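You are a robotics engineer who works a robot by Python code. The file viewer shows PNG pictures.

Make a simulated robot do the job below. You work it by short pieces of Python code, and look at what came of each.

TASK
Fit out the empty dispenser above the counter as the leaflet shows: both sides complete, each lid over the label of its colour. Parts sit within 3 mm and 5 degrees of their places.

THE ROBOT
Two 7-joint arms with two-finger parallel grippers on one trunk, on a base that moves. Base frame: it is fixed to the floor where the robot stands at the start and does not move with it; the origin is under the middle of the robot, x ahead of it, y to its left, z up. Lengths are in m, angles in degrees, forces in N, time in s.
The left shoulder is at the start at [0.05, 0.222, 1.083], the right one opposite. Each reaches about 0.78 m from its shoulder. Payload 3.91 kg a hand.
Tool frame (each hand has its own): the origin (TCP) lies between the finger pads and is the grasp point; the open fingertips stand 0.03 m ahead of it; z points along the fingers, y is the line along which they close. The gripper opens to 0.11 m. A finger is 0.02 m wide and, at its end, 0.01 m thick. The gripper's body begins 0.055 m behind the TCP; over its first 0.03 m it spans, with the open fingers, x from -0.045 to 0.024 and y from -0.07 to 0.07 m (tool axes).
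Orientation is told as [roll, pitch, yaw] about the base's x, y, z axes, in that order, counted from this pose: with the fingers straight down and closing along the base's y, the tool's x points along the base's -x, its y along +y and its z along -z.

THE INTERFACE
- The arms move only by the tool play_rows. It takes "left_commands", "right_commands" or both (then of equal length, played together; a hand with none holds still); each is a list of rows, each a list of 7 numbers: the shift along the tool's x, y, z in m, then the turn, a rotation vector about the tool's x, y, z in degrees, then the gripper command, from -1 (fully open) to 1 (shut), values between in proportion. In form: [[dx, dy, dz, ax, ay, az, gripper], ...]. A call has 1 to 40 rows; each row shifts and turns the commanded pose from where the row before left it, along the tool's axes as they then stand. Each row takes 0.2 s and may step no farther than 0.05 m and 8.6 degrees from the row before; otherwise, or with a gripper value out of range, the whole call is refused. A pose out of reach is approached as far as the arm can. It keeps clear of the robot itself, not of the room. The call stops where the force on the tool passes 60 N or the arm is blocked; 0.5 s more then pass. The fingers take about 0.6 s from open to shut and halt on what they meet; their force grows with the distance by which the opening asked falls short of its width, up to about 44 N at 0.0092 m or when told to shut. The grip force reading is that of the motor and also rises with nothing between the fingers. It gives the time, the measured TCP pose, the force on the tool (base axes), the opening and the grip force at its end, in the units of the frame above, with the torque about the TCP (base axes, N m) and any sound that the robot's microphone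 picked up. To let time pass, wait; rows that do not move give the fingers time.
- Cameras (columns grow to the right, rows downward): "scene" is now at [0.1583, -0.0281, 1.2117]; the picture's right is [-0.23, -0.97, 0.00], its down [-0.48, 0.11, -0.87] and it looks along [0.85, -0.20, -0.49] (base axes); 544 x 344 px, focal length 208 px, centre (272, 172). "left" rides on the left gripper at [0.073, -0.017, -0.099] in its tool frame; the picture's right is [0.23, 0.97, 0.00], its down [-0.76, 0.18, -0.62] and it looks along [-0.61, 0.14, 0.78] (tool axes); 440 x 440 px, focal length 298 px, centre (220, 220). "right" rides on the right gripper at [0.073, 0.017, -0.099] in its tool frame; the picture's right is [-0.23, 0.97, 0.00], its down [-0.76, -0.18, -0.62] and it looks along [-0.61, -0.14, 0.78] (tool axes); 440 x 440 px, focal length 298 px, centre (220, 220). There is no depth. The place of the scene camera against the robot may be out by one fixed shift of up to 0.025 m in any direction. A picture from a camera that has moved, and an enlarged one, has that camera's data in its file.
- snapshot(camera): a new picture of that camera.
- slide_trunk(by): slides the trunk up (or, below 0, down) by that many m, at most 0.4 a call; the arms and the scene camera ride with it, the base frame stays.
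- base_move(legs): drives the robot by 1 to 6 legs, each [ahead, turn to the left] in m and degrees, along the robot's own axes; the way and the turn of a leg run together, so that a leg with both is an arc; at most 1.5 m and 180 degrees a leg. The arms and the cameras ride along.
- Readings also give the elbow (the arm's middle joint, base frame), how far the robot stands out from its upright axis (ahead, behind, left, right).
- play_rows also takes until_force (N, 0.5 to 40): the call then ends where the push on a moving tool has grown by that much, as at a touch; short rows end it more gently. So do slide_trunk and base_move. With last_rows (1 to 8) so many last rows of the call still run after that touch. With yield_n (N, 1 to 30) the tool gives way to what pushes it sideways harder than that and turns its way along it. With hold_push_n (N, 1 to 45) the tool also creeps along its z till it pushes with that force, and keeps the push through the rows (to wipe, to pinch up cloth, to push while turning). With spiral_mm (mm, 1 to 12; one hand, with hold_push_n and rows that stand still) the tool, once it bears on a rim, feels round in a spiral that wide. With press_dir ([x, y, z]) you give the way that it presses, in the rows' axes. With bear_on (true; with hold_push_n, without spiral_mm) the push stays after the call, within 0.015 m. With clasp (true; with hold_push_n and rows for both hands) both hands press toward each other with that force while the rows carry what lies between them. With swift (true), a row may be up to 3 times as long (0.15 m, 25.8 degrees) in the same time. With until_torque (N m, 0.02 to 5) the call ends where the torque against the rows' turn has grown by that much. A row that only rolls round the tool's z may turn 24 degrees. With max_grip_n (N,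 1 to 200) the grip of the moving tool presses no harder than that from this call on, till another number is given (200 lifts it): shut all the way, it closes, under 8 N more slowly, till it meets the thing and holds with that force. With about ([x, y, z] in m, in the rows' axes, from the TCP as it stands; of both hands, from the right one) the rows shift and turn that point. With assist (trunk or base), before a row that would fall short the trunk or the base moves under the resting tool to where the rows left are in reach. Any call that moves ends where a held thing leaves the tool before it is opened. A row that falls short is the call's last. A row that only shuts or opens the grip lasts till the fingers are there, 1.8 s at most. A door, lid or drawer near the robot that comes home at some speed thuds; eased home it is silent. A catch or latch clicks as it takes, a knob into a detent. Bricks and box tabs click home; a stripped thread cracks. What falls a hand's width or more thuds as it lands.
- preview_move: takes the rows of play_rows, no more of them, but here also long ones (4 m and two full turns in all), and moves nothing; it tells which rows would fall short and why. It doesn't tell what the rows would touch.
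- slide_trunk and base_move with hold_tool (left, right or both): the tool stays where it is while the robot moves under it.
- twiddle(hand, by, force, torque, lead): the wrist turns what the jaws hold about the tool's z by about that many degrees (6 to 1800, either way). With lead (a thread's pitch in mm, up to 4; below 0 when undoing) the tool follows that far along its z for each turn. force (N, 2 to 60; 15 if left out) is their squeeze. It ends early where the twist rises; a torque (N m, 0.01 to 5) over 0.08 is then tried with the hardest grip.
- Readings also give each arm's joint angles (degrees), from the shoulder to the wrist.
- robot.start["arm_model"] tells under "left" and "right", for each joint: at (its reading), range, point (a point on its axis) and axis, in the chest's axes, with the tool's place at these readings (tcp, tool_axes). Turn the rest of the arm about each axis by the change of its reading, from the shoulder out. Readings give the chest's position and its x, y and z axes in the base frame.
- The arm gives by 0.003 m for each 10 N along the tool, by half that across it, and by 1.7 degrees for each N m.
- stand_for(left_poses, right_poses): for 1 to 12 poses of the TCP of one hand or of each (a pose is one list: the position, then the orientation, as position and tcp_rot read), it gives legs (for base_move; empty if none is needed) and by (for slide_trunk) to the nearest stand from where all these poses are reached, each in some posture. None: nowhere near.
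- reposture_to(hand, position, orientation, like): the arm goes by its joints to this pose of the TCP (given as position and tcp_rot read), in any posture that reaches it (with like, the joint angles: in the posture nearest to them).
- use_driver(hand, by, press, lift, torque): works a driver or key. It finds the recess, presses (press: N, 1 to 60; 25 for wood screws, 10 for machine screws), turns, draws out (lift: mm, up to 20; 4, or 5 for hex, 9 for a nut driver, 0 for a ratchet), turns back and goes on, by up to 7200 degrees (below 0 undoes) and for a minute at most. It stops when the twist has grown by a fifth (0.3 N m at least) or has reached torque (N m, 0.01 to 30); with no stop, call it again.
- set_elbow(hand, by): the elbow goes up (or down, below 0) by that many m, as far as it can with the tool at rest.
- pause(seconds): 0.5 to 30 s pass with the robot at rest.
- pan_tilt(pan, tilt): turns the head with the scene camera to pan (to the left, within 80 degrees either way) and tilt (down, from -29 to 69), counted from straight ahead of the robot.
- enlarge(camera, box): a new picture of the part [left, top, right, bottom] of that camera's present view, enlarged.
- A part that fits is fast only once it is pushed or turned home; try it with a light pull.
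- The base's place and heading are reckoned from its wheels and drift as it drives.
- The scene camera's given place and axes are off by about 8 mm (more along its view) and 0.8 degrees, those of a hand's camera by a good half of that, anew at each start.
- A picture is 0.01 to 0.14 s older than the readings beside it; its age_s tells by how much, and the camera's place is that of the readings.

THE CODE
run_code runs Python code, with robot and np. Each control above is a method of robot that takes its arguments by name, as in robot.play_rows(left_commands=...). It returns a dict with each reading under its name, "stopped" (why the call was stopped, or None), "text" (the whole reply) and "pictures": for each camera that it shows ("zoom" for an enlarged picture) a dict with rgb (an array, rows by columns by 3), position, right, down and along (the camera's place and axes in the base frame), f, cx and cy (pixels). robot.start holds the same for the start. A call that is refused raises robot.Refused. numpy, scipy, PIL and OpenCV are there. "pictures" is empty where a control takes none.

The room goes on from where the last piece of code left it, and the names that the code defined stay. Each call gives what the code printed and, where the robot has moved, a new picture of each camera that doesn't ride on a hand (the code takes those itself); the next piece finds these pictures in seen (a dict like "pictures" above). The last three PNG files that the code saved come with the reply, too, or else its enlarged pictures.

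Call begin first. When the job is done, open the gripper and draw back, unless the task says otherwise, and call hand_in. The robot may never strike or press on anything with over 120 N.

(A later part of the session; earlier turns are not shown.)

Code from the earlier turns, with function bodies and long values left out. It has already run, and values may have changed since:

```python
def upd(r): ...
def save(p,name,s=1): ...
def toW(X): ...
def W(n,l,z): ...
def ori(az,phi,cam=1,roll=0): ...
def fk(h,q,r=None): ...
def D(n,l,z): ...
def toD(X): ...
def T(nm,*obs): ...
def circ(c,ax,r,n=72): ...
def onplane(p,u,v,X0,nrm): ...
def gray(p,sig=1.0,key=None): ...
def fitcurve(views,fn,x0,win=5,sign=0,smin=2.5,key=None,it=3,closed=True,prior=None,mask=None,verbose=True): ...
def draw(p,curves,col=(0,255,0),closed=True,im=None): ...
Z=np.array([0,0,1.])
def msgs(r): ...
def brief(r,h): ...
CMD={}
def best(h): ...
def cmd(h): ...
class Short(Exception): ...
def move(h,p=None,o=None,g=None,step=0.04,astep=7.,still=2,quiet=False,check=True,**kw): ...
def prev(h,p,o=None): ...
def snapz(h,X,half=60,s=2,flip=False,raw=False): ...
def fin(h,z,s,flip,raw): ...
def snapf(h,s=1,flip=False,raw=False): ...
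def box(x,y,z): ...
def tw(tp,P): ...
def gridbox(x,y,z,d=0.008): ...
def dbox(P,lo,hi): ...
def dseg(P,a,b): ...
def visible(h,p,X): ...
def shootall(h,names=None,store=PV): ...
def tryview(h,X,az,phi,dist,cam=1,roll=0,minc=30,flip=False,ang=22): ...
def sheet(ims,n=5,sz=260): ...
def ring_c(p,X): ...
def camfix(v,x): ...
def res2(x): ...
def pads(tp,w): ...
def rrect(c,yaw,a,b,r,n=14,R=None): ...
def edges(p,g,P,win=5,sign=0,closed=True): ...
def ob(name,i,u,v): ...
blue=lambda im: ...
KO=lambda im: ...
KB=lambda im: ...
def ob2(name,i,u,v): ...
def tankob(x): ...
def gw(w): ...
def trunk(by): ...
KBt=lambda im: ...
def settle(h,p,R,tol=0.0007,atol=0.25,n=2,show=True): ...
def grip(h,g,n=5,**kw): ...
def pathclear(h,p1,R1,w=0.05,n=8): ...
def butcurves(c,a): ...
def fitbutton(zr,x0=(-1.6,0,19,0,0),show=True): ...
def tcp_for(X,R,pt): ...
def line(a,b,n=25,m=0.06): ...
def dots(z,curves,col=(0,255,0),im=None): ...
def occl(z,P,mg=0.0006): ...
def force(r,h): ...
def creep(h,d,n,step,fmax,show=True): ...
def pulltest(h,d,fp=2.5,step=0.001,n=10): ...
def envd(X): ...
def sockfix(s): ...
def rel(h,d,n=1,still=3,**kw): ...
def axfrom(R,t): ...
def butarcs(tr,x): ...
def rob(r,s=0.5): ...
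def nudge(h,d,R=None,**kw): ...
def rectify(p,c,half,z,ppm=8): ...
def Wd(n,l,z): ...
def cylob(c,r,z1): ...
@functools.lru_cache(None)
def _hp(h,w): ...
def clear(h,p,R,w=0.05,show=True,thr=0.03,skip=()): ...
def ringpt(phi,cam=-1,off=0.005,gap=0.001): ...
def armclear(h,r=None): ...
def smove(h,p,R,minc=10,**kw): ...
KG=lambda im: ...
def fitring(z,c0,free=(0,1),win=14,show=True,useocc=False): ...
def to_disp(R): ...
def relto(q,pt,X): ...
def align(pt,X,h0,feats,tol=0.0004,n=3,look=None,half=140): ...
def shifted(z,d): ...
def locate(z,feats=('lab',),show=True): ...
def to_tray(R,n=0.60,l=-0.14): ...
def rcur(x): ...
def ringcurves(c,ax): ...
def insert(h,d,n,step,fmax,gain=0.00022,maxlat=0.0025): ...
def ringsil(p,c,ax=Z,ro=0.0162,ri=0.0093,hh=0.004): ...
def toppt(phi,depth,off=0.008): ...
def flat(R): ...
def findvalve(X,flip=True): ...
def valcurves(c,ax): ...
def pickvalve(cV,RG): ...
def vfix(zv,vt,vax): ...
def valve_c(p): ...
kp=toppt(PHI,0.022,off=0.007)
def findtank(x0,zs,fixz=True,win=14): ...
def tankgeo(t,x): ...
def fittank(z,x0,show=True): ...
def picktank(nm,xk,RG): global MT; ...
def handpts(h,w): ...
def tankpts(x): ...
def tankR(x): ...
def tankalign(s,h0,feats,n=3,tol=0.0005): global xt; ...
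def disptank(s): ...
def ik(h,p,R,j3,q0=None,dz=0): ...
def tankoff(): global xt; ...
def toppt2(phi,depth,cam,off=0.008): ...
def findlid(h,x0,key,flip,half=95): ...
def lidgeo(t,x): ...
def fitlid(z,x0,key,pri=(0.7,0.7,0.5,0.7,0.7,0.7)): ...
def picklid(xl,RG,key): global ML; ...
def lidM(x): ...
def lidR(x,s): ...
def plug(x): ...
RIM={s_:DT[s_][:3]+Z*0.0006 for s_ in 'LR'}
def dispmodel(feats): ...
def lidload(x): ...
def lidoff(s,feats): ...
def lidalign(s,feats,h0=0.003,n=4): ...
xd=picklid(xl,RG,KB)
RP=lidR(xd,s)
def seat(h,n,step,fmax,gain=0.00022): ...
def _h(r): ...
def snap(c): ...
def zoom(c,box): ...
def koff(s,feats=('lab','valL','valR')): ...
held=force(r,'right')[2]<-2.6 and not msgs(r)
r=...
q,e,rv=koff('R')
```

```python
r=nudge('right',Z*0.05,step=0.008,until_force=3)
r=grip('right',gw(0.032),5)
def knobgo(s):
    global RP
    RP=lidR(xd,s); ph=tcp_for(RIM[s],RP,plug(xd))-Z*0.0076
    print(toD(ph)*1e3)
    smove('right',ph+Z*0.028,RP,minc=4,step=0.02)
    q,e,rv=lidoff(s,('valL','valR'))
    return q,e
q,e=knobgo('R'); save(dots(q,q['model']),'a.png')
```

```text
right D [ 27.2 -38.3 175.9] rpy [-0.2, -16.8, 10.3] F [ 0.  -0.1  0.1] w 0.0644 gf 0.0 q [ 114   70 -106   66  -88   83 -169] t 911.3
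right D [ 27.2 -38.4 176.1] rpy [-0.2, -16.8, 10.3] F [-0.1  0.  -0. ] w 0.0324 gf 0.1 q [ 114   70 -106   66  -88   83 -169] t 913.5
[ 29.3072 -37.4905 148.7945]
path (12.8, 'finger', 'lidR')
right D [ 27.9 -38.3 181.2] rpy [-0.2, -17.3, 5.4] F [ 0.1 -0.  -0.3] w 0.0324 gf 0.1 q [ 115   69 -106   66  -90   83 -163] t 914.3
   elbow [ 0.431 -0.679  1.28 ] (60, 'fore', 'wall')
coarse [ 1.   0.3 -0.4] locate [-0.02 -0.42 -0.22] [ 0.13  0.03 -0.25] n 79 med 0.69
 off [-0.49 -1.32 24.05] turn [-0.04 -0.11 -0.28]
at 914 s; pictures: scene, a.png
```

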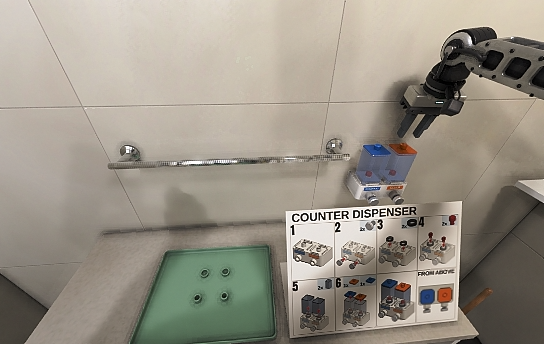

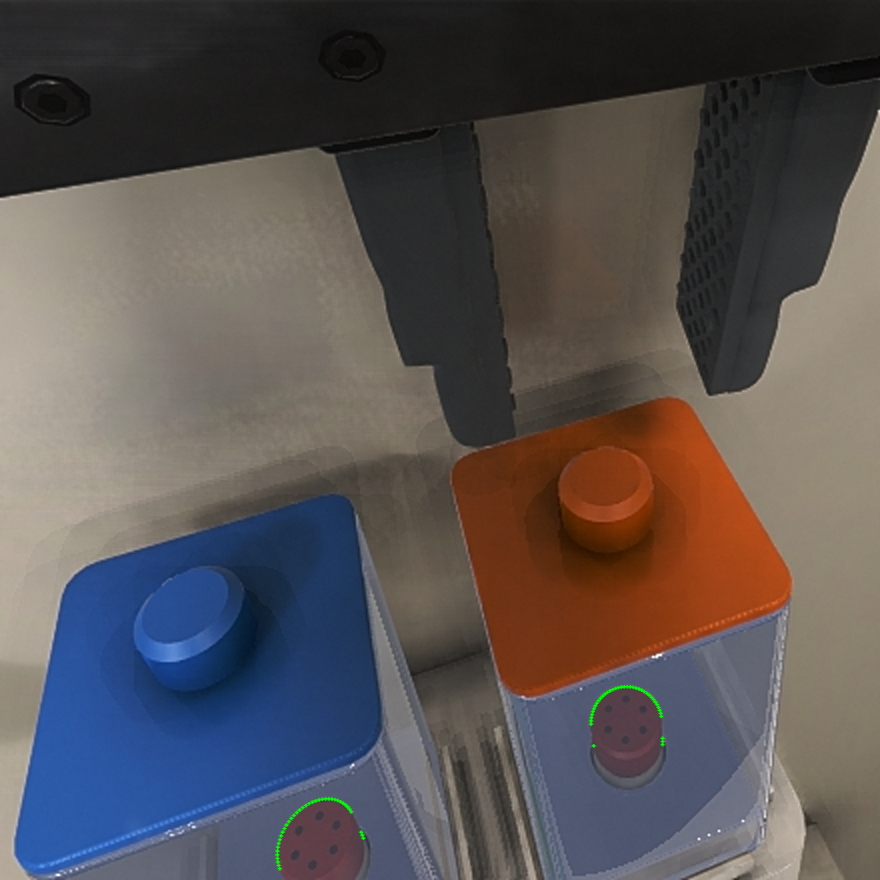

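```python
def knobgrip(s,e):
    for i in range(4):
        nudge('right',W(-e[0]*.7,-e[1]*.7,-0.0068-e[2]),step=0.006,until_force=2.5,still=3)
        q,e,rv=lidoff(s,('valL','valR'))
        if abs(e[1])<0.0004 and abs(e[0])<0.0012 and abs(e[2]+0.0068)<0.0009: break
    assert abs(e[1])<0.0007
    r=grip('right',1,8,max_grip_n=6); r=grip('right',1,5,max_grip_n=30); print(toW(r['right_torque']).round(2))
    q,e,rv=lidoff(s,('valL','valR')); return q,e
q,e0=knobgrip('R',e); save(dots(q,q['model']),'a.png')
```

```text
right D [ 28.5 -38.5 149.1] rpy [-0.2, -17.3, 5.4] F [ 0.  -0.3  0.1] w 0.0324 gf 0.1 q [ 111   70 -107   68  -90   79 -162] t 916.3
coarse [ 0.9  0.  -0.4] locate [-0.06 -0.17  0.15] [ 0.12  0.02 -0.19] n 99 med 0.38
 off [-0.29 -0.56 -7.67] turn [ 0.03 -0.09 -0.29]
right D [ 28.6 -38.5 149.4] rpy [-0.2, -17.3, 5.4] F [ 0.3 -0.1 -0.5] w 0.0324 gf 0.0 q [ 111   70 -107   68  -90   79 -162] t 917.3
coarse [ 0.9  0.  -0.4] locate [-0.07 -0.11  0.08] [ 0.12  0.02 -0.19] n 97 med 0.39
 off [-0.19 -0.56 -7.42] turn [ 0.03 -0.1  -0.29]
right D [ 28.3 -37.8 150.8] rpy [-0.2, -17.3, 5.4] F [ 0.2 -0.1 -0. ] w 0.0324 gf 0.1 q [ 111   70 -107   68  -90   79 -162] t 918.3
coarse [ 0.6  0.5 -1.1] locate [-0.16 -0.24  0.06] [ 0.13  0.03 -0.22] n 94 med 0.52
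 off [-0.05  0.47 -6.3 ] turn [ 0.01 -0.09 -0.25]
right D [ 28.3 -37.8 150.7] rpy [-0.2, -17.3, 5.4] F [0.4 0.2 0.2] w 0.0324 gf 0.0 q [ 111   70 -107   68  -90   79 -162] t 919.3
coarse [ 0.4  0.5 -1.3] locate [-0.01 -0.27  0.21] [ 0.13  0.02 -0.22] n 97 med 0.47
 off [-0.06  0.44 -6.42] turn [ 0.01 -0.09 -0.25]
right D [ 28.3 -38.  150.7] rpy [-0.2, -17.3, 5.4] F [ 0.1 -0.1 -0. ] w 0.0171 gf 5.9 q [ 111   70 -107   68  -90   79 -162] t 922.1
right D [ 28.3 -38.  150.7] rpy [-0.2, -17.3, 5.4] F [-0.2 -0.1  0. ] w 0.0166 gf 23.2 q [ 111   70 -107   68  -90   79 -162] t 923.2
[-0.04  0.03  0.03]
coarse [ 0.4  0.5 -1.3] locate [-0.02 -0.31  0.26] [ 0.14  0.02 -0.22] n 95 med 0.45
 off [-0.09  0.26 -6.41] turn [-0.   -0.09 -0.27]
at 923 s; pictures: scene, a.png
```

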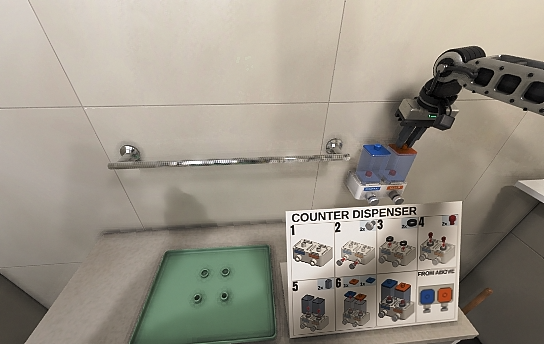

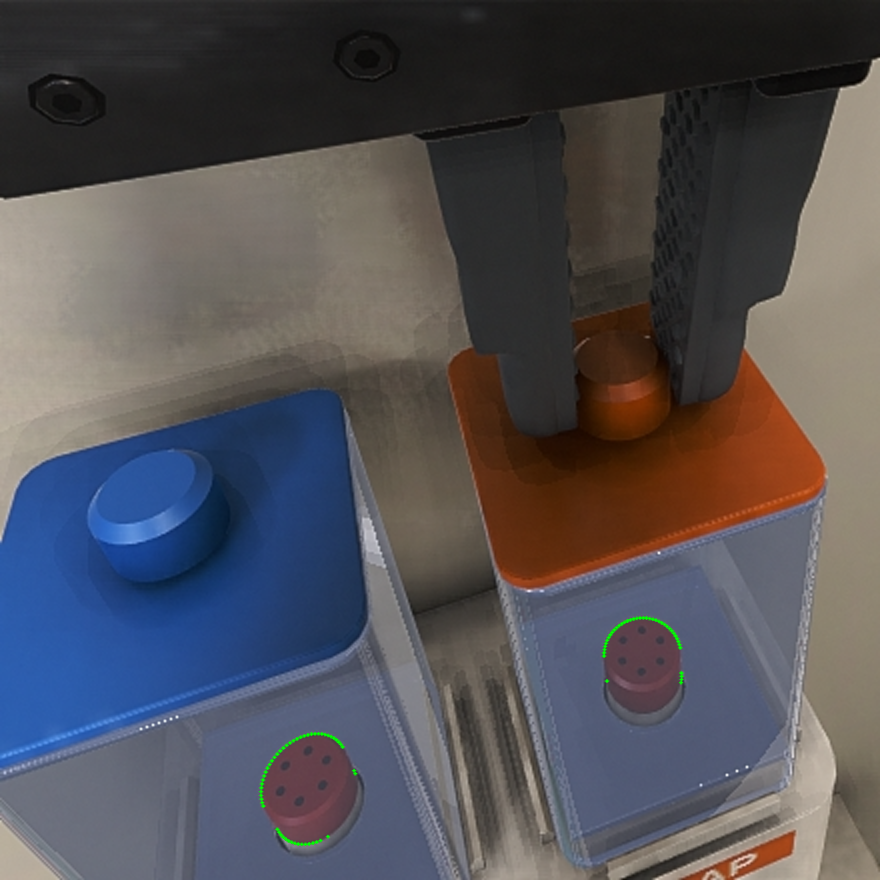

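```python
def reseat(s,e0):
    r=nudge('right',Z*0.011,step=0.003,until_force=2.5,still=3); assert not r['stopped']
    q,e,rv=lidoff(s,('valL','valR')); save(dots(q,q['model']),'b.png')
    r=nudge('right',W((e0[0]-e[0])*.7,(e0[1]-e[1])*.7,e0[2]+0.0025-e[2]),step=0.003,until_force=2.5,still=3)
    q,e,rv=lidoff(s,('valL','valR'))
    if not r['stopped']: r=seat('right',6,0.0012,0.9)
    r=grip('right',gw(0.032),5); r=upd(robot.pause(seconds=3)); print(msgs(r))
    q,e,rv=lidoff(s,('valL','valR')); save(dots(q,q['model']),'a.png')
reseat('R',e0)
```

```text
right D [ 28.4 -36.9 163. ] rpy [-0.2, -17.3, 5.4] F [-0.3  0.  -0.4] w 0.0166 gf 23.4 q [ 112   70 -106   68  -90   81 -162] t 924.8
coarse [ 0.4 -0.4 -0.9] locate [ 0.16 -0.11 -0.34] [ 0.13  0.02 -0.24] n 97 med 0.38
 off [-0.19  0.24  4.55] turn [-0.06 -0.07 -0.28]
right D [ 28.  -37.3 151.9] rpy [-0.3, -17.3, 5.4] F [-0.3  0.1 -0.3] w 0.0166 gf 23.3 q [ 111   70 -106   68  -90   80 -162] t 926.2
coarse [ 0.5 -0.3 -0.9] locate [-0.12 -0.21  0.24] [ 0.14  0.03 -0.24] n 97 med 0.49
 off [-0.17  0.31 -4.2 ] turn [-0.08 -0.1  -0.3 ]
0 [ 28.5 -36.4 152.2] F [-0.1  0.2 -0.2] T [-0.01 -0.01 -0.01] 0.0166 []
1 [ 28. -37. 151.] F [0.1 0.5 0. ] T [-0.02 -0.02 -0.01] 0.0166 []
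2 [ 27.9 -37.  150.9] F [ 0.2 -0.4  2. ] T [-0.04 -0.03  0.01] 0.0166 []
right D [ 27.5 -38.5 149.5] rpy [-0.3, -17.4, 5.4] F [ 0.1 -0.1  0.5] w 0.0325 gf 0.1 q [ 111   71 -106   68  -90   79 -162] t 930.3
[]
coarse [1.3 0.2 0. ] locate [ 0.09 -0.21 -0.63] [ 0.13  0.02 -0.22] n 95 med 0.4
 off [-0.15  0.23 -7.34] turn [-0.09 -0.15 -0.32]
at 933 s; pictures: scene, b.png, a.png
```

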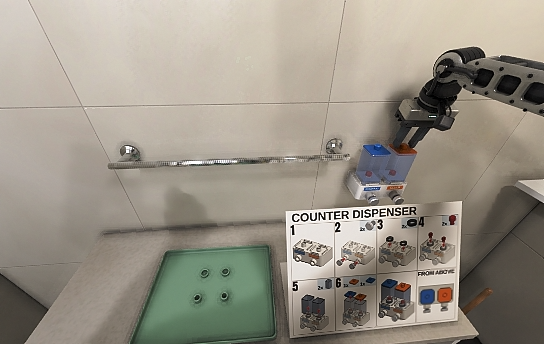

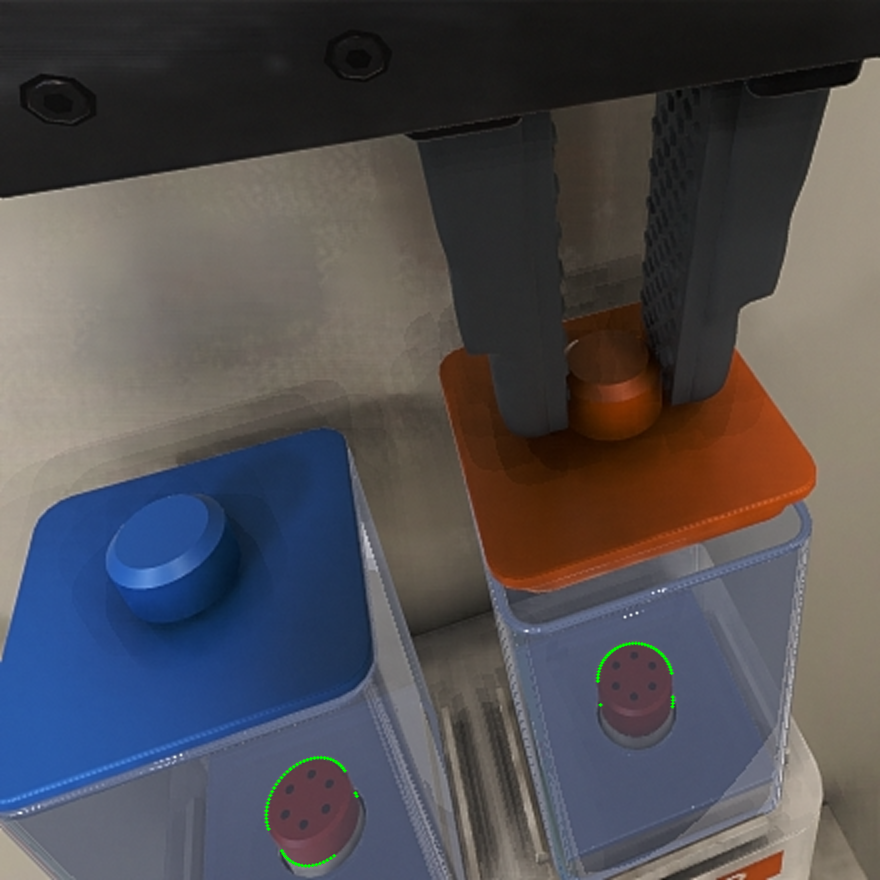

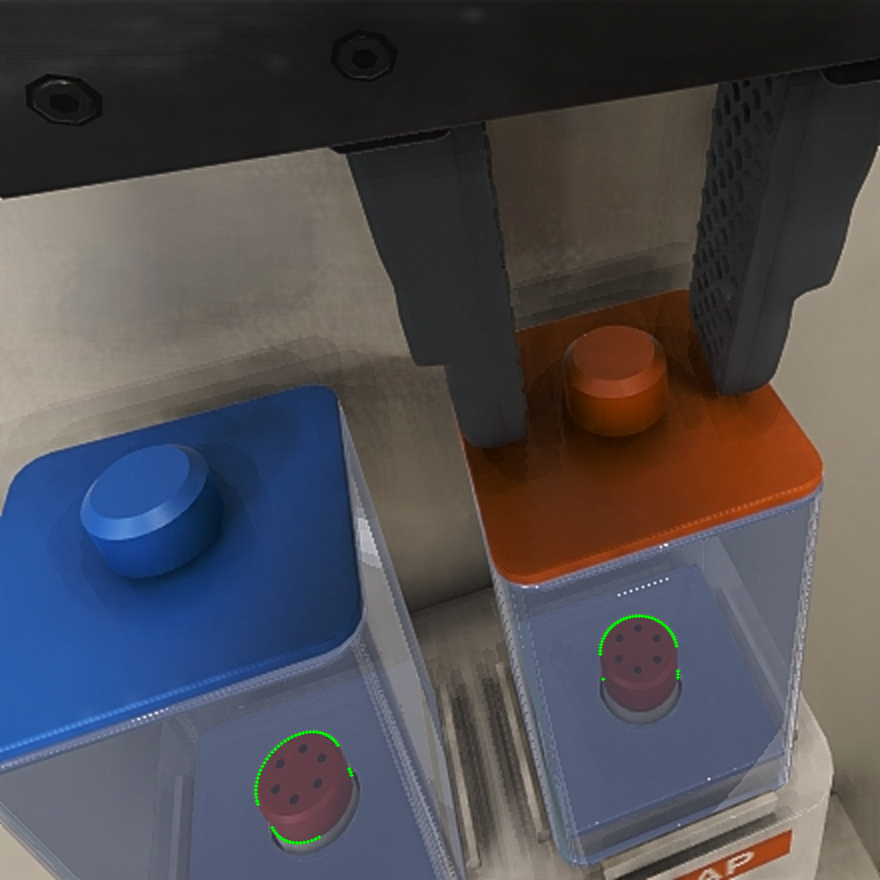

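```python
r=nudge('right',Z*0.045,step=0.008,until_force=3)
RP=lidR(xd,'L'); ph=tcp_for(RIM['L'],RP,plug(xd))-Z*0.0076
smove('right',ph+Z*0.045,RP)
q,e=knobgo('L')
q,e0=knobgrip('L',e); save(dots(q,q['model']),'a.png')
```

```text
right D [ 27.5 -37.4 194.5] rpy [-0.3, -17.4, 5.4] F [-0.3 -0.2  0.5] w 0.0325 gf 0.0 q [ 118   68 -109   66  -89   84 -163] t 935.7
path (20.0, 'body', 'wall')
right D [ 28.5  37.3 192.7] rpy [-0.2, -17.4, 5.8] F [-0.1  0.5  0. ] w 0.0325 gf 0.1 q [ 117   64 -107   74  -90   84 -151] t 936.7
   elbow [ 0.444 -0.667  1.292] (58, 'fore', 'wall')
[ 29.301   38.8342 148.8637]
path (20.0, 'body', 'wall')
right D [ 29.5  39.1 175.9] rpy [-0.2, -17.4, 5.8] F [-0.2 -0.  -0.4] w 0.0325 gf 0.0 q [ 115   65 -108   75  -90   82 -150] t 937.3
   elbow [ 0.447 -0.666  1.286] (58, 'fore', 'wall')
coarse [ 0.6 -0.9 -0.5] locate [-0.05  0.06  0.45] [ 0.08  0.01 -0.16] n 78 med 0.33
 off [ 0.64  0.03 19.64] turn [-0.03 -0.18 -0.36]
right D [ 27.4  38.9 150. ] rpy [-0.2, -17.4, 5.8] F [ 0.1  0.1 -0.2] w 0.0325 gf 0.1 q [ 112   66 -108   77  -91   79 -149] t 939.1
coarse [ 1.1 -0.  -0.2] locate [ 0.32 -0.38 -0.11] [ 0.11  0.01 -0.18] n 77 med 0.45
 off [ 0.37  0.6  -6.56] turn [-0.03 -0.17 -0.38]
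right D [ 26.9  38.6 150. ] rpy [-0.2, -17.4, 5.8] F [-0.2 -0.  -0.3] w 0.0325 gf 0.1 q [ 112   66 -108   77  -91   79 -149] t 940.1
coarse [ 1.1 -0.  -0.2] locate [ 0.25 -0.36 -0.06] [ 0.12  0.02 -0.2 ] n 76 med 0.43
 off [-0.25  0.34 -6.49] turn [-0.02 -0.17 -0.39]
right D [ 26.9  38.6 149.8] rpy [-0.2, -17.2, 5.9] F [ 0.1 -0.1  0. ] w 0.0171 gf 5.5 q [ 113   66 -110   77  -90   78 -150] t 943.1
right D [ 26.9  38.7 149.9] rpy [-0.2, -17.2, 5.9] F [ 0.3 -0.1  0. ] w 0.0164 gf 23.3 q [ 113   66 -110   77  -90   78 -150] t 944.2
[ 0.02 -0.    0.  ]
coarse [ 0.7  0.4 -0.9] locate [ 0.27 -0.19 -0.13] [ 0.11  0.02 -0.18] n 82 med 0.36
 off [-0.54  0.38 -6.73] turn [-0.03  0.06 -0.37]
at 944 s; pictures: scene, a.png
```

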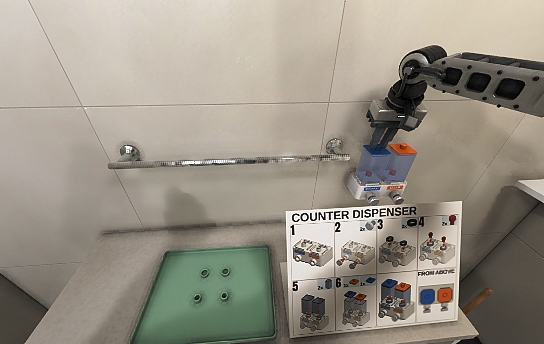

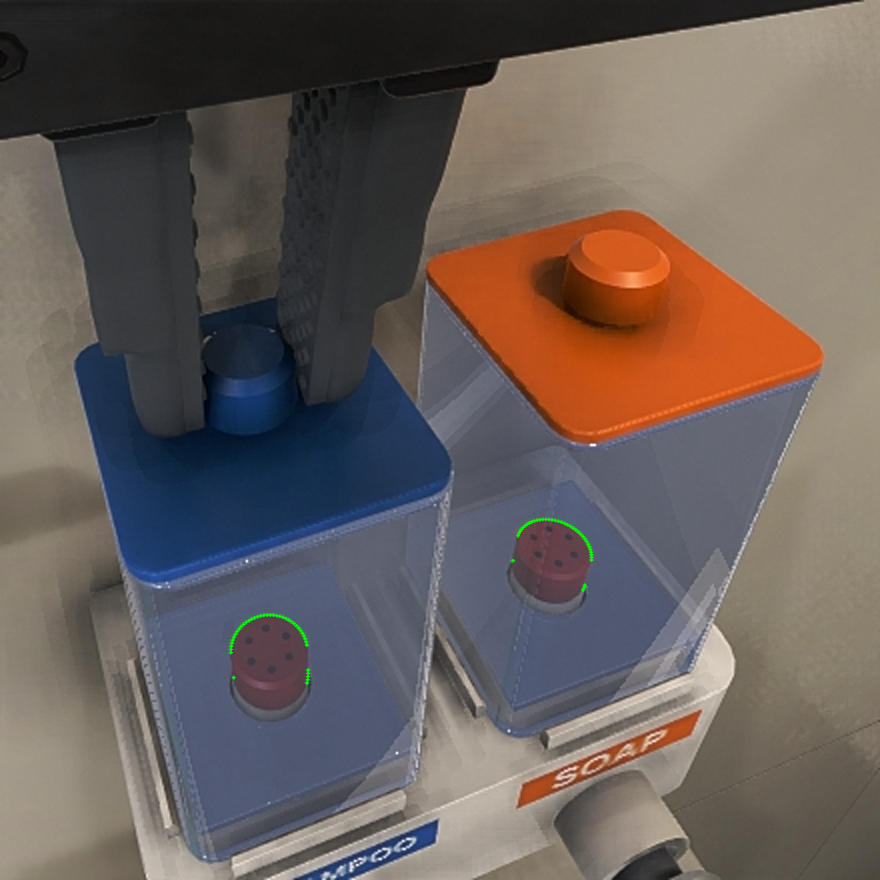

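```python
reseat('L',e0)
```

```text
right D [ 28.3  38.3 160.9] rpy [-0.2, -17.2, 5.9] F [ 0.  -0.2 -0.1] w 0.0164 gf 23.2 q [ 114   66 -110   76  -90   80 -150] t 945.8
coarse [ 0.8  0.1 -0.7] locate [ 0.07 -0.11  0.35] [ 0.1   0.02 -0.2 ] n 81 med 0.36
 off [ 0.42 -0.02  4.13] turn [-0.06  0.09 -0.39]
right D [ 27.1  39.6 155.6] rpy [-0.2, -17.2, 5.9] F [ 0.3  1.2 -0.3] w 0.0167 gf 23.9 q [ 113   66 -110   77  -90   79 -150] t 947.0
   >> heard: pop
   >> stopped in row 4 (right hand): the force on the tool changed by as much as was asked; the commanded pose now lies on the row's line, as far along as the tool got
coarse [1.4 0.1 0.3] locate [ 0.24 -0.21 -0.3 ] [ 0.11  0.02 -0.18] n 78 med 0.41
 off [-0.45  0.66 -0.84] turn [-0.05  0.13 -0.36]
right D [ 27.2  39.6 155.6] rpy [-0.2, -17.2, 5.9] F [ 0.   0.  -0.1] w 0.0315 gf 0.1 q [ 113   66 -110   77  -90   79 -150] t 948.4
[]
coarse [1.5 0.4 0.3] locate [ 0.13 -0.43 -0.3 ] [ 0.11  0.02 -0.18] n 78 med 0.39
 off [-0.43  0.65 -0.82] turn [-0.05  0.13 -0.36]
at 951 s; pictures: scene, b.png, a.png
```

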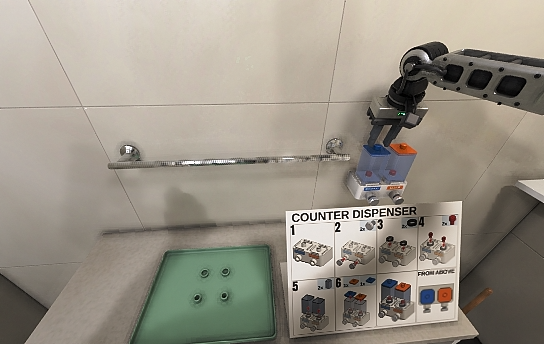

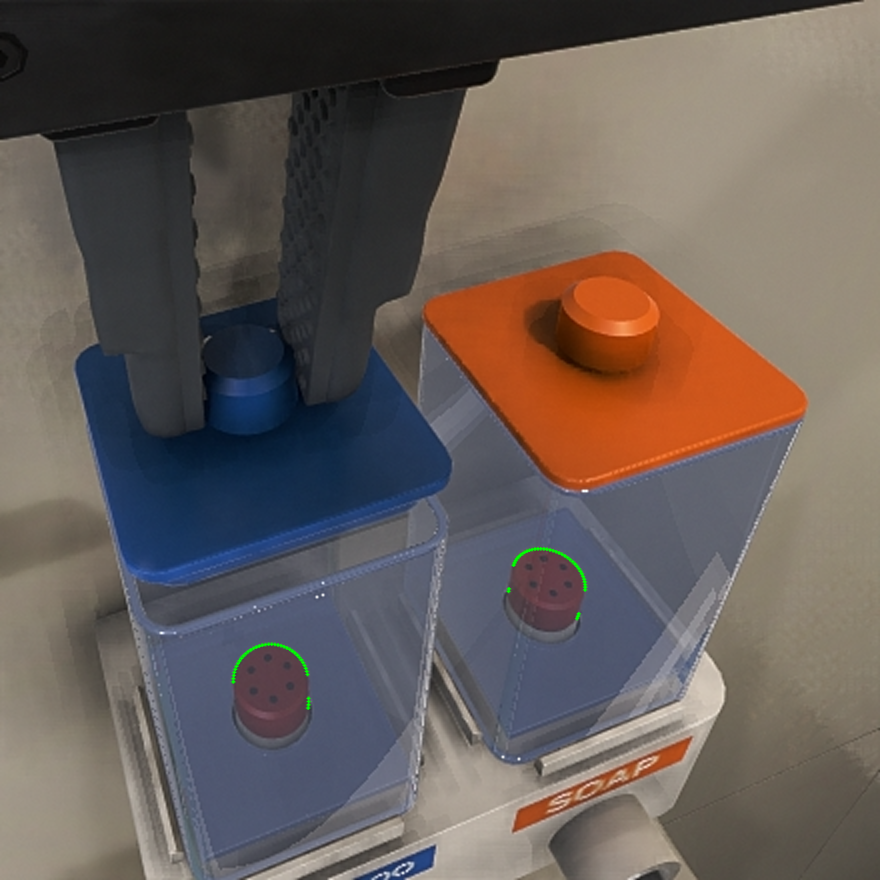

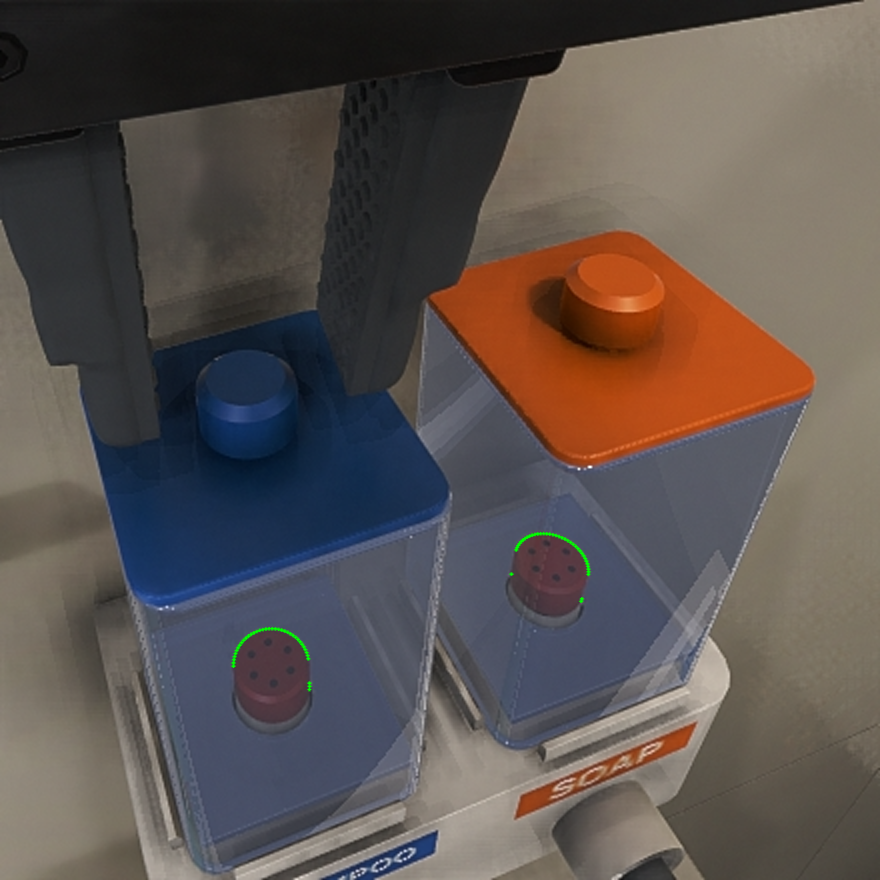

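```python
r=nudge('right',Z*0.025,step=0.008,until_force=3)
r=grip('right',gw(0.064),5)
RK=ori(-0.2,17,-1); PK=tcp_for(RIM['L'],RK,kp)+Z*0.004
smove('right',PK+Z*0.030,RK,minc=-3,step=0.01,until_force=3)
q,e,rv=koff('L')
assert abs(e[1])<0.002
for i in range(4):
    r=nudge('right',W((-0.0005-e[0])*.7,-e[1]*.7,0.004-e[2]),step=0.005,until_force=3,still=3); q,e,rv=koff('L')
    if abs(e[1])<0.00035: break
save(dots(q,q['model']),'a.png')
```

```text
right D [ 26.7  36.9 181.7] rpy [-0.2, -17.2, 5.9] F [ 0.  -0.2 -0.2] w 0.0315 gf 0.0 q [ 116   65 -108   75  -90   83 -151] t 953.0
right D [ 26.7  36.9 181.7] rpy [-0.2, -17.2, 5.9] F [0.1 0.1 0. ] w 0.0638 gf 0.1 q [ 116   65 -108   75  -90   83 -151] t 954.4
path (5.3, 'finger', 'lidR')
right D [ 29.1  36.2 154.1] rpy [-0.3, -17.2, 10.8] F [ 0.1 -0.1 -0.2] w 0.0638 gf 0.0 q [ 112   66 -108   76  -89   79 -156] t 956.0
   elbow [ 0.445 -0.669  1.279] (58, 'fore', 'wall')
coarse [ 0.7  1.3 -1. ] locate [-0.15 -0.23  0.78] [ 0.02  0.02 -0.1 ] n 172 med 0.51
 off [ 1.15  0.1  33.63] turn [-0.24 -0.13 -0.22]
right D [ 28.9  37.8 123.9] rpy [-0.2, -17.0, 10.7] F [ 0.   0.2 -0.2] w 0.0638 gf 0.1 q [ 109   67 -109   77  -90   75 -155] t 958.0
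coarse [1.5 0.4 0.2] locate [-0.23 -0.06  0.16] [-0.03  0.02  0.03] n 219 med 0.36
 off [ 1.39 -0.01  3.48] turn [-0.2  -0.   -0.22]
at 958 s; pictures: scene, a.png
```

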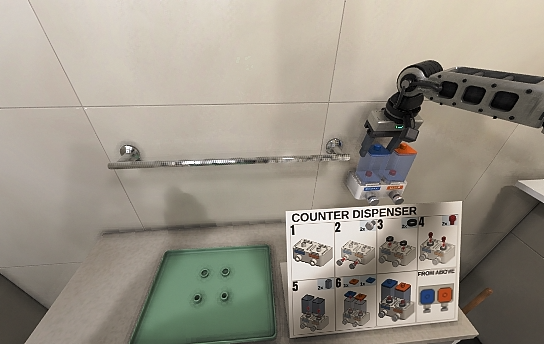

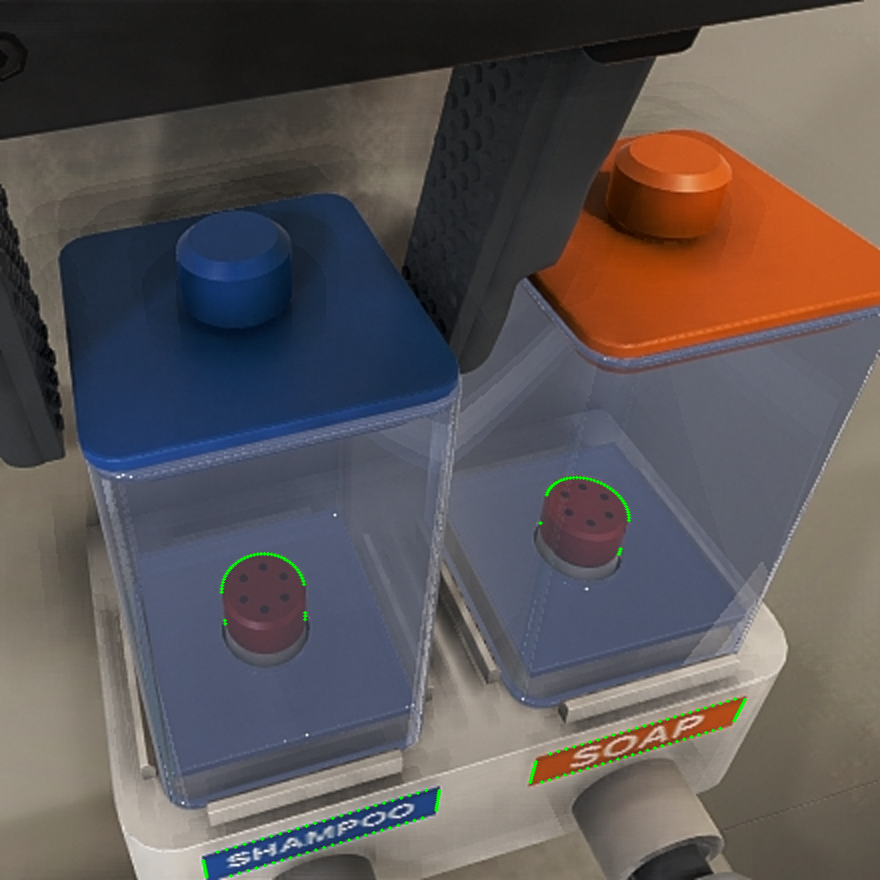

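```python
r=grip('right',1,8,max_grip_n=6); r=grip('right',1,5,max_grip_n=28)
q,e0,rv=koff('L')
r=nudge('right',Z*0.009,step=0.002,still=3,until_force=2.5)
q,e,rv=koff('L')
if not r['stopped']:
    nudge('right',W((e0[0]-e[0])*.7,(e0[1]-e[1])*.7,e0[2]+0.004-e[2]),step=0.002,still=3,until_force=3)
    q,e,rv=koff('L')
    r=seat('right',20,0.0012,14)
    if any('snap' in m for m in msgs(r)):
        r=grip('right',gw(0.064),5)
        r=upd(robot.pause(seconds=8)); print(msgs(r))
q,e,rv=koff('L')
save(dots(q,q['model']),'a.png')
```

```text
right D [ 28.8  37.7 124.4] rpy [0.3, -17.1, 10.7] F [ 0.  -0.2  0.4] w 0.0557 gf 9.0 q [ 109   67 -108   77  -90   75 -155] t 960.4
   >> heard: snap
right D [ 28.8  37.7 124.4] rpy [0.3, -17.1, 10.7] F [ 0.4 -0.9  2. ] w 0.0553 gf 24.3 q [ 109   67 -108   77  -90   75 -155] t 961.5
coarse [ 1.1 -0.5 -0. ] locate [-0.01  0.06  0.09] [ 0.01  0.02 -0.05] n 219 med 0.37
 off [ 1.32 -0.04  4.  ] turn [ 0.27 -0.07 -0.17]
right D [ 28.8  37.7 124.4] rpy [0.3, -17.1, 10.7] F [-0.5 -0.8  0.2] w 0.0553 gf 24.7 q [ 109   67 -108   77  -90   75 -155] t 962.6
   >> stopped in row 3 (right hand): the force on the tool changed by as much as was asked; the commanded pose now lies on the row's line, as far along as the tool got
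coarse [ 1.1 -0.5 -0. ] locate [-0.04  0.07  0.13] [ 0.01  0.02 -0.05] n 216 med 0.39
 off [ 1.32 -0.04  4.02] turn [ 0.27 -0.06 -0.17]
coarse [ 1.1 -0.5 -0. ] locate [-0.04  0.07  0.14] [ 0.01  0.02 -0.05] n 216 med 0.38
 off [ 1.32 -0.04  4.03] turn [ 0.27 -0.06 -0.17]
at 963 s; pictures: scene, a.png
```

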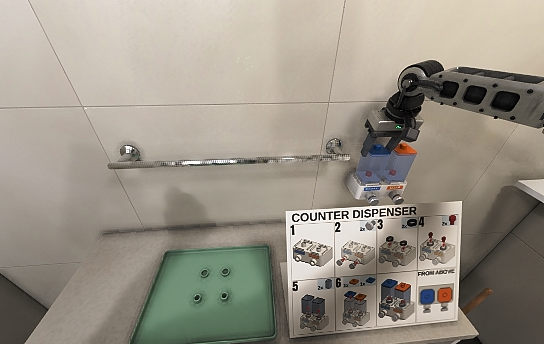

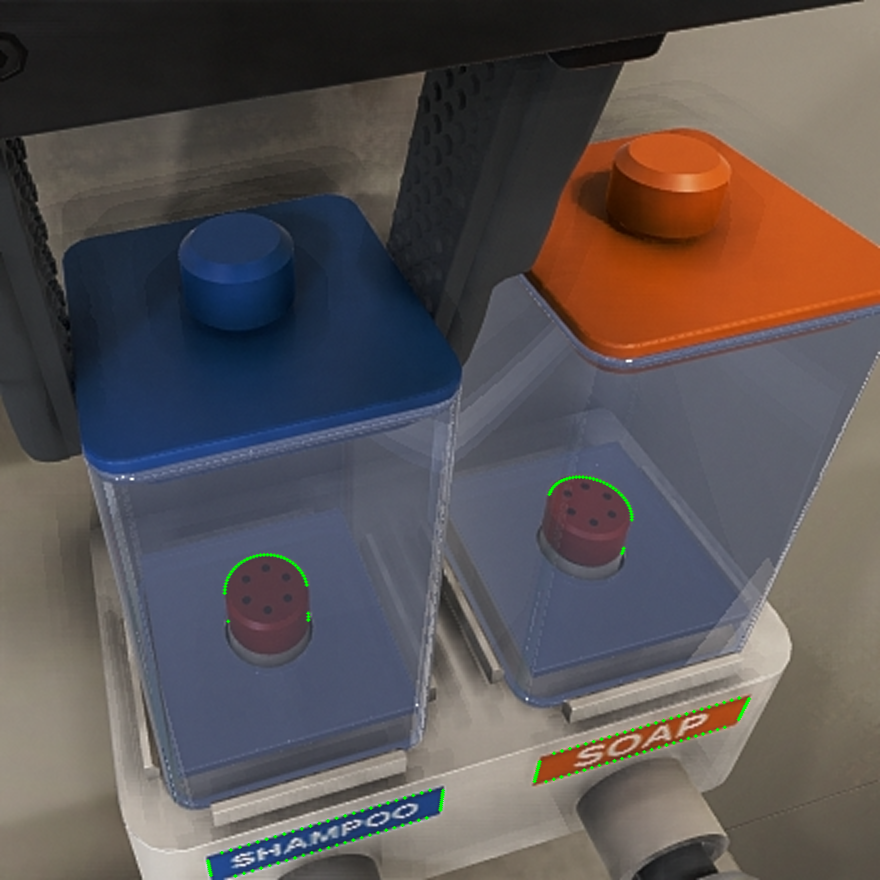

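```python
p0,Rc=cmd('right'); s_=Rc.T@Z*0.00025
r=upd(robot.play_rows(right_commands=[[*map(float,s_),0,0,0,1]]*16,until_force=2.0)); CMD['right']=None
brief(r,'right'); print(r['right_wrist_force'])
q,e,rv=koff('L')
save(dots(q,q['model']),'a.png')
```

```text
right D [ 28.8  37.7 124.4] rpy [0.3, -17.1, 10.7] F [-0.1 -0.1  0. ] w 0.0553 gf 24.3 q [ 109   67 -108   77  -90   75 -155] t 964.0
   >> stopped in row 4 (right hand): the force on the tool changed by as much as was asked; the commanded pose now lies on the row's line, as far along as the tool got
[-0.1, -0.1, 0.0]
coarse [ 1.1 -0.5 -0. ] locate [-0.05  0.05  0.14] [ 0.02  0.02 -0.05] n 219 med 0.37
 off [ 1.31 -0.05  4.03] turn [ 0.27 -0.07 -0.16]
at 964 s; pictures: scene, a.png
```

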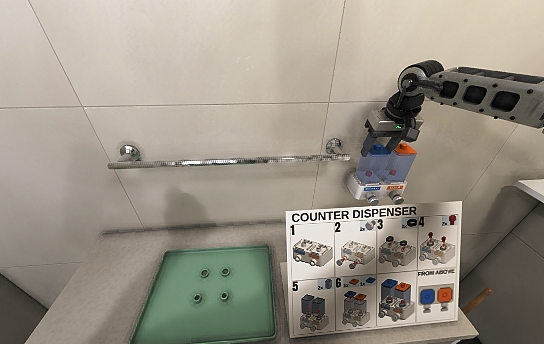

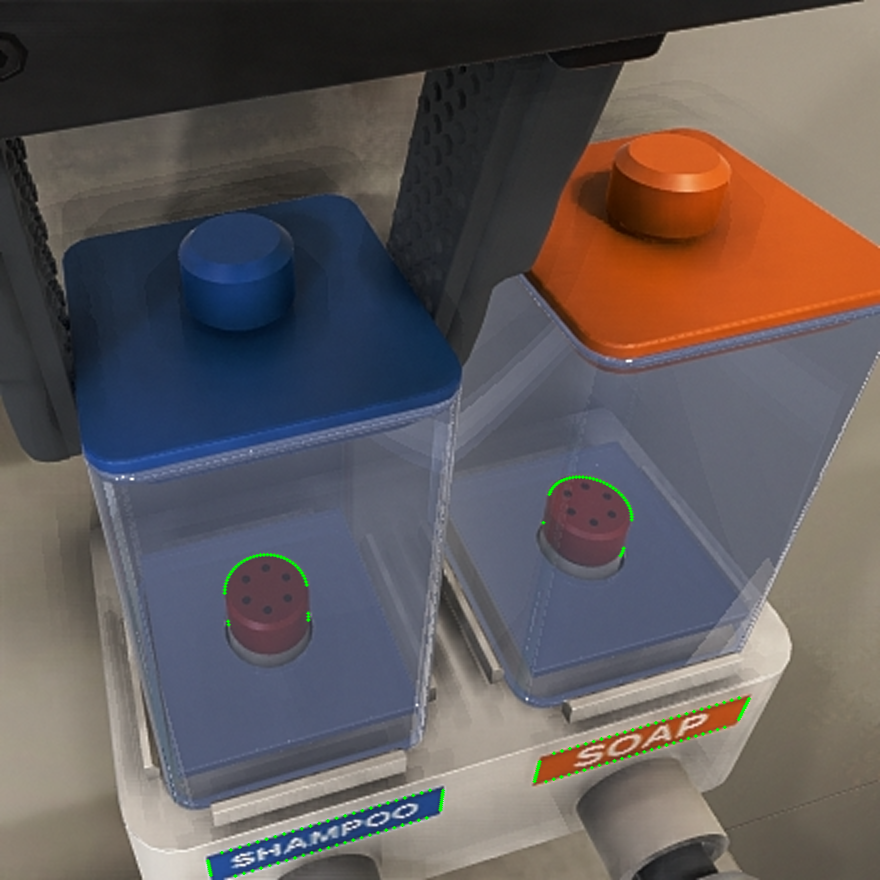

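```python
r=grip('right',gw(0.064),5); r=upd(robot.pause(seconds=4)); print(msgs(r))
r=nudge('right',Z*0.05,step=0.008,until_force=3)
r=grip('right',gw(0.032),5)
q,e=knobgo('L')
def knobcentre(s,e,key):
    for i in range(5):
        nudge('right',W(-e[0]*.7,-e[1]*.7,-0.0065-e[2]),step=0.006,until_force=2.5,still=3)
        q,e,rv=lidoff(s,('valL','valR'))
        if abs(e[1])<0.00035 and abs(e[0])<0.001 and abs(e[2]+0.0065)<0.001: break
    return q,e
q,e=knobcentre('L',e,None); save(dots(q,q['model']),'a.png')
```

```text
right D [ 28.8  37.7 124.4] rpy [0.3, -17.1, 10.7] F [ 0.1 -0.  -0.2] w 0.0643 gf 0.1 q [ 109   67 -108   77  -90   75 -155] t 965.4
[]
right D [ 27.8  37.2 175.6] rpy [0.3, -17.1, 10.7] F [-0.2 -0.2  0.6] w 0.0643 gf 0.0 q [ 113   66 -106   75  -89   82 -156] t 971.9
right D [ 27.8  37.1 175.6] rpy [0.3, -17.1, 10.7] F [ 0.1  0.1 -0.1] w 0.0323 gf 0.1 q [ 113   66 -105   75  -89   82 -156] t 974.1
[ 29.301   38.8342 148.8637]
path (20.0, 'body', 'wall')
right D [ 28.1  36.7 179. ] rpy [-0.3, -17.1, 6.0] F [ 0.1 -0.   0.2] w 0.0323 gf 0.1 q [ 114   65 -106   75  -91   83 -151] t 974.8
   elbow [ 0.447 -0.668  1.283] (58, 'fore', 'wall')
coarse [ 1.4  1.5 -0.3] locate [ 0.31 -0.59 -0.36] [ 0.09  0.01 -0.17] n 76 med 0.39
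 off [ 0.3  -0.72 21.79] turn [-0.12  0.08 -0.24]
right D [ 29.4  37.8 150.4] rpy [-0.3, -17.1, 6.1] F [-0.1 -0.4  0.4] w 0.0323 gf 0.0 q [ 110   66 -106   76  -91   80 -150] t 976.7
coarse [ 1.1  0.6 -0.4] locate [ 0.01 -0.22  0.38] [ 0.1   0.02 -0.18] n 78 med 0.34
 off [ 0.77 -0.57 -6.73] turn [-0.14  0.18 -0.16]
right D [ 28.1  38.6 150. ] rpy [-0.3, -17.1, 6.1] F [-0.1 -0.2 -0.3] w 0.0323 gf 0.1 q [ 110   66 -106   77  -92   80 -150] t 977.7
coarse [ 1.2  0.8 -0.4] locate [-0.19 -0.12  0.71] [ 0.09  0.02 -0.19] n 78 med 0.38
 off [-0.31  0.38 -6.62] turn [-0.07  0.15 -0.12]
right D [ 28.1  38.6 150. ] rpy [-0.3, -17.1, 6.1] F [ 0.4 -0.1  0.1] w 0.0323 gf 0.0 q [ 110   66 -106   77  -92   80 -150] t 978.7
coarse [ 1.2  0.8 -0.4] locate [-0.24 -0.08  0.76] [ 0.09  0.02 -0.19] n 80 med 0.36
 off [-0.31  0.46 -6.57] turn [-0.07  0.16 -0.12]
right D [ 27.4  37.4 148.7] rpy [-0.3, -17.1, 6.1] F [-0.   0.4 -0.1] w 0.0323 gf 0.0 q [ 110   66 -106   77  -92   80 -150] t 979.7
coarse [1.9 1.1 0.6] locate [-0.16 -0.29  0.04] [ 0.1   0.02 -0.18] n 81 med 0.32
 off [ 0.17 -0.21 -6.59] turn [-0.12  0.14 -0.14]
at 980 s; pictures: scene, a.png
```

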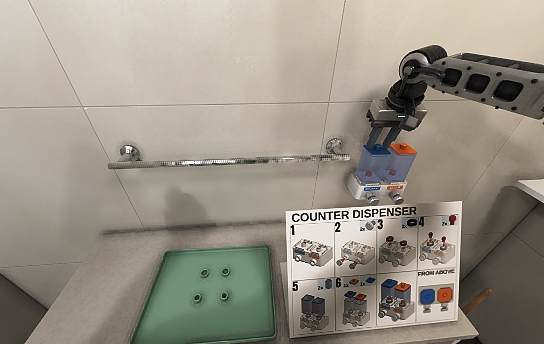

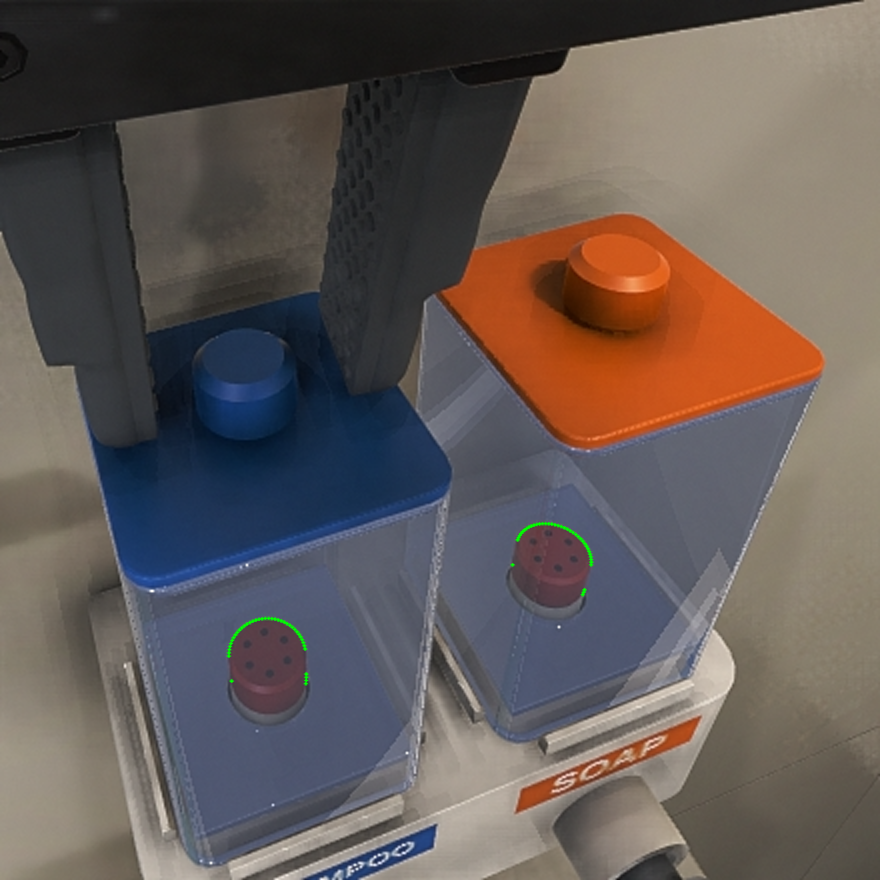

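```python
def settle_lid(s):
    r=grip('right',1,12,max_grip_n=3)
    assert r['right_grip_width']<0.019
    r=nudge('right',Z*0.0055,step=0.0012,until_force=2.0,still=4)
    q,e,rv=lidoff(s,('valL','valR')); save(dots(q,q['model']),'b.png')
    if not r['stopped']: r=nudge('right',-Z*0.0035,step=0.0012,until_force=1.5,still=2)
    r=grip('right',gw(0.032),8); r=upd(robot.pause(seconds=3)); print(msgs(r))
    q,e,rv=lidoff(s,('valL','valR')); save(dots(q,q['model']),'a.png')
settle_lid('L')
```

```text
right D [ 27.5  37.3 148.7] rpy [-0.3, -17.1, 6.1] F [0.  0.2 0. ] w 0.0173 gf 4.1 q [ 110   66 -106   77  -92   80 -150] t 983.3
right D [ 29.   37.1 155.1] rpy [-0.3, -17.1, 6.1] F [-0.2 -0.  -0.1] w 0.0173 gf 4.3 q [ 111   66 -106   76  -91   80 -150] t 985.3
coarse [ 0.9  0.4 -0.6] locate [-0.17 -0.04  0.78] [ 0.08  0.02 -0.18] n 81 med 0.33
 off [ 0.1  -0.37 -1.31] turn [-0.1   0.1  -0.13]
right D [ 27.9  37.9 152.3] rpy [-0.3, -17.1, 6.1] F [ 0.2  0.1 -0.2] w 0.0173 gf 3.9 q [ 110   66 -106   77  -92   80 -150] t 986.5
right D [ 27.9  37.9 152.3] rpy [-0.3, -17.1, 6.1] F [ 0.1 -0.2 -0.1] w 0.0323 gf 0.1 q [ 110   66 -106   77  -92   80 -150] t 988.5
[]
coarse [ 1.   0.3 -0.4] locate [ 0.33 -0.22  0.04] [ 0.1   0.01 -0.17] n 78 med 0.33
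 off [-0.03 -0.28 -4.59] turn [-0.09  0.11 -0.1 ]
at 992 s; pictures: scene, b.png, a.png
```

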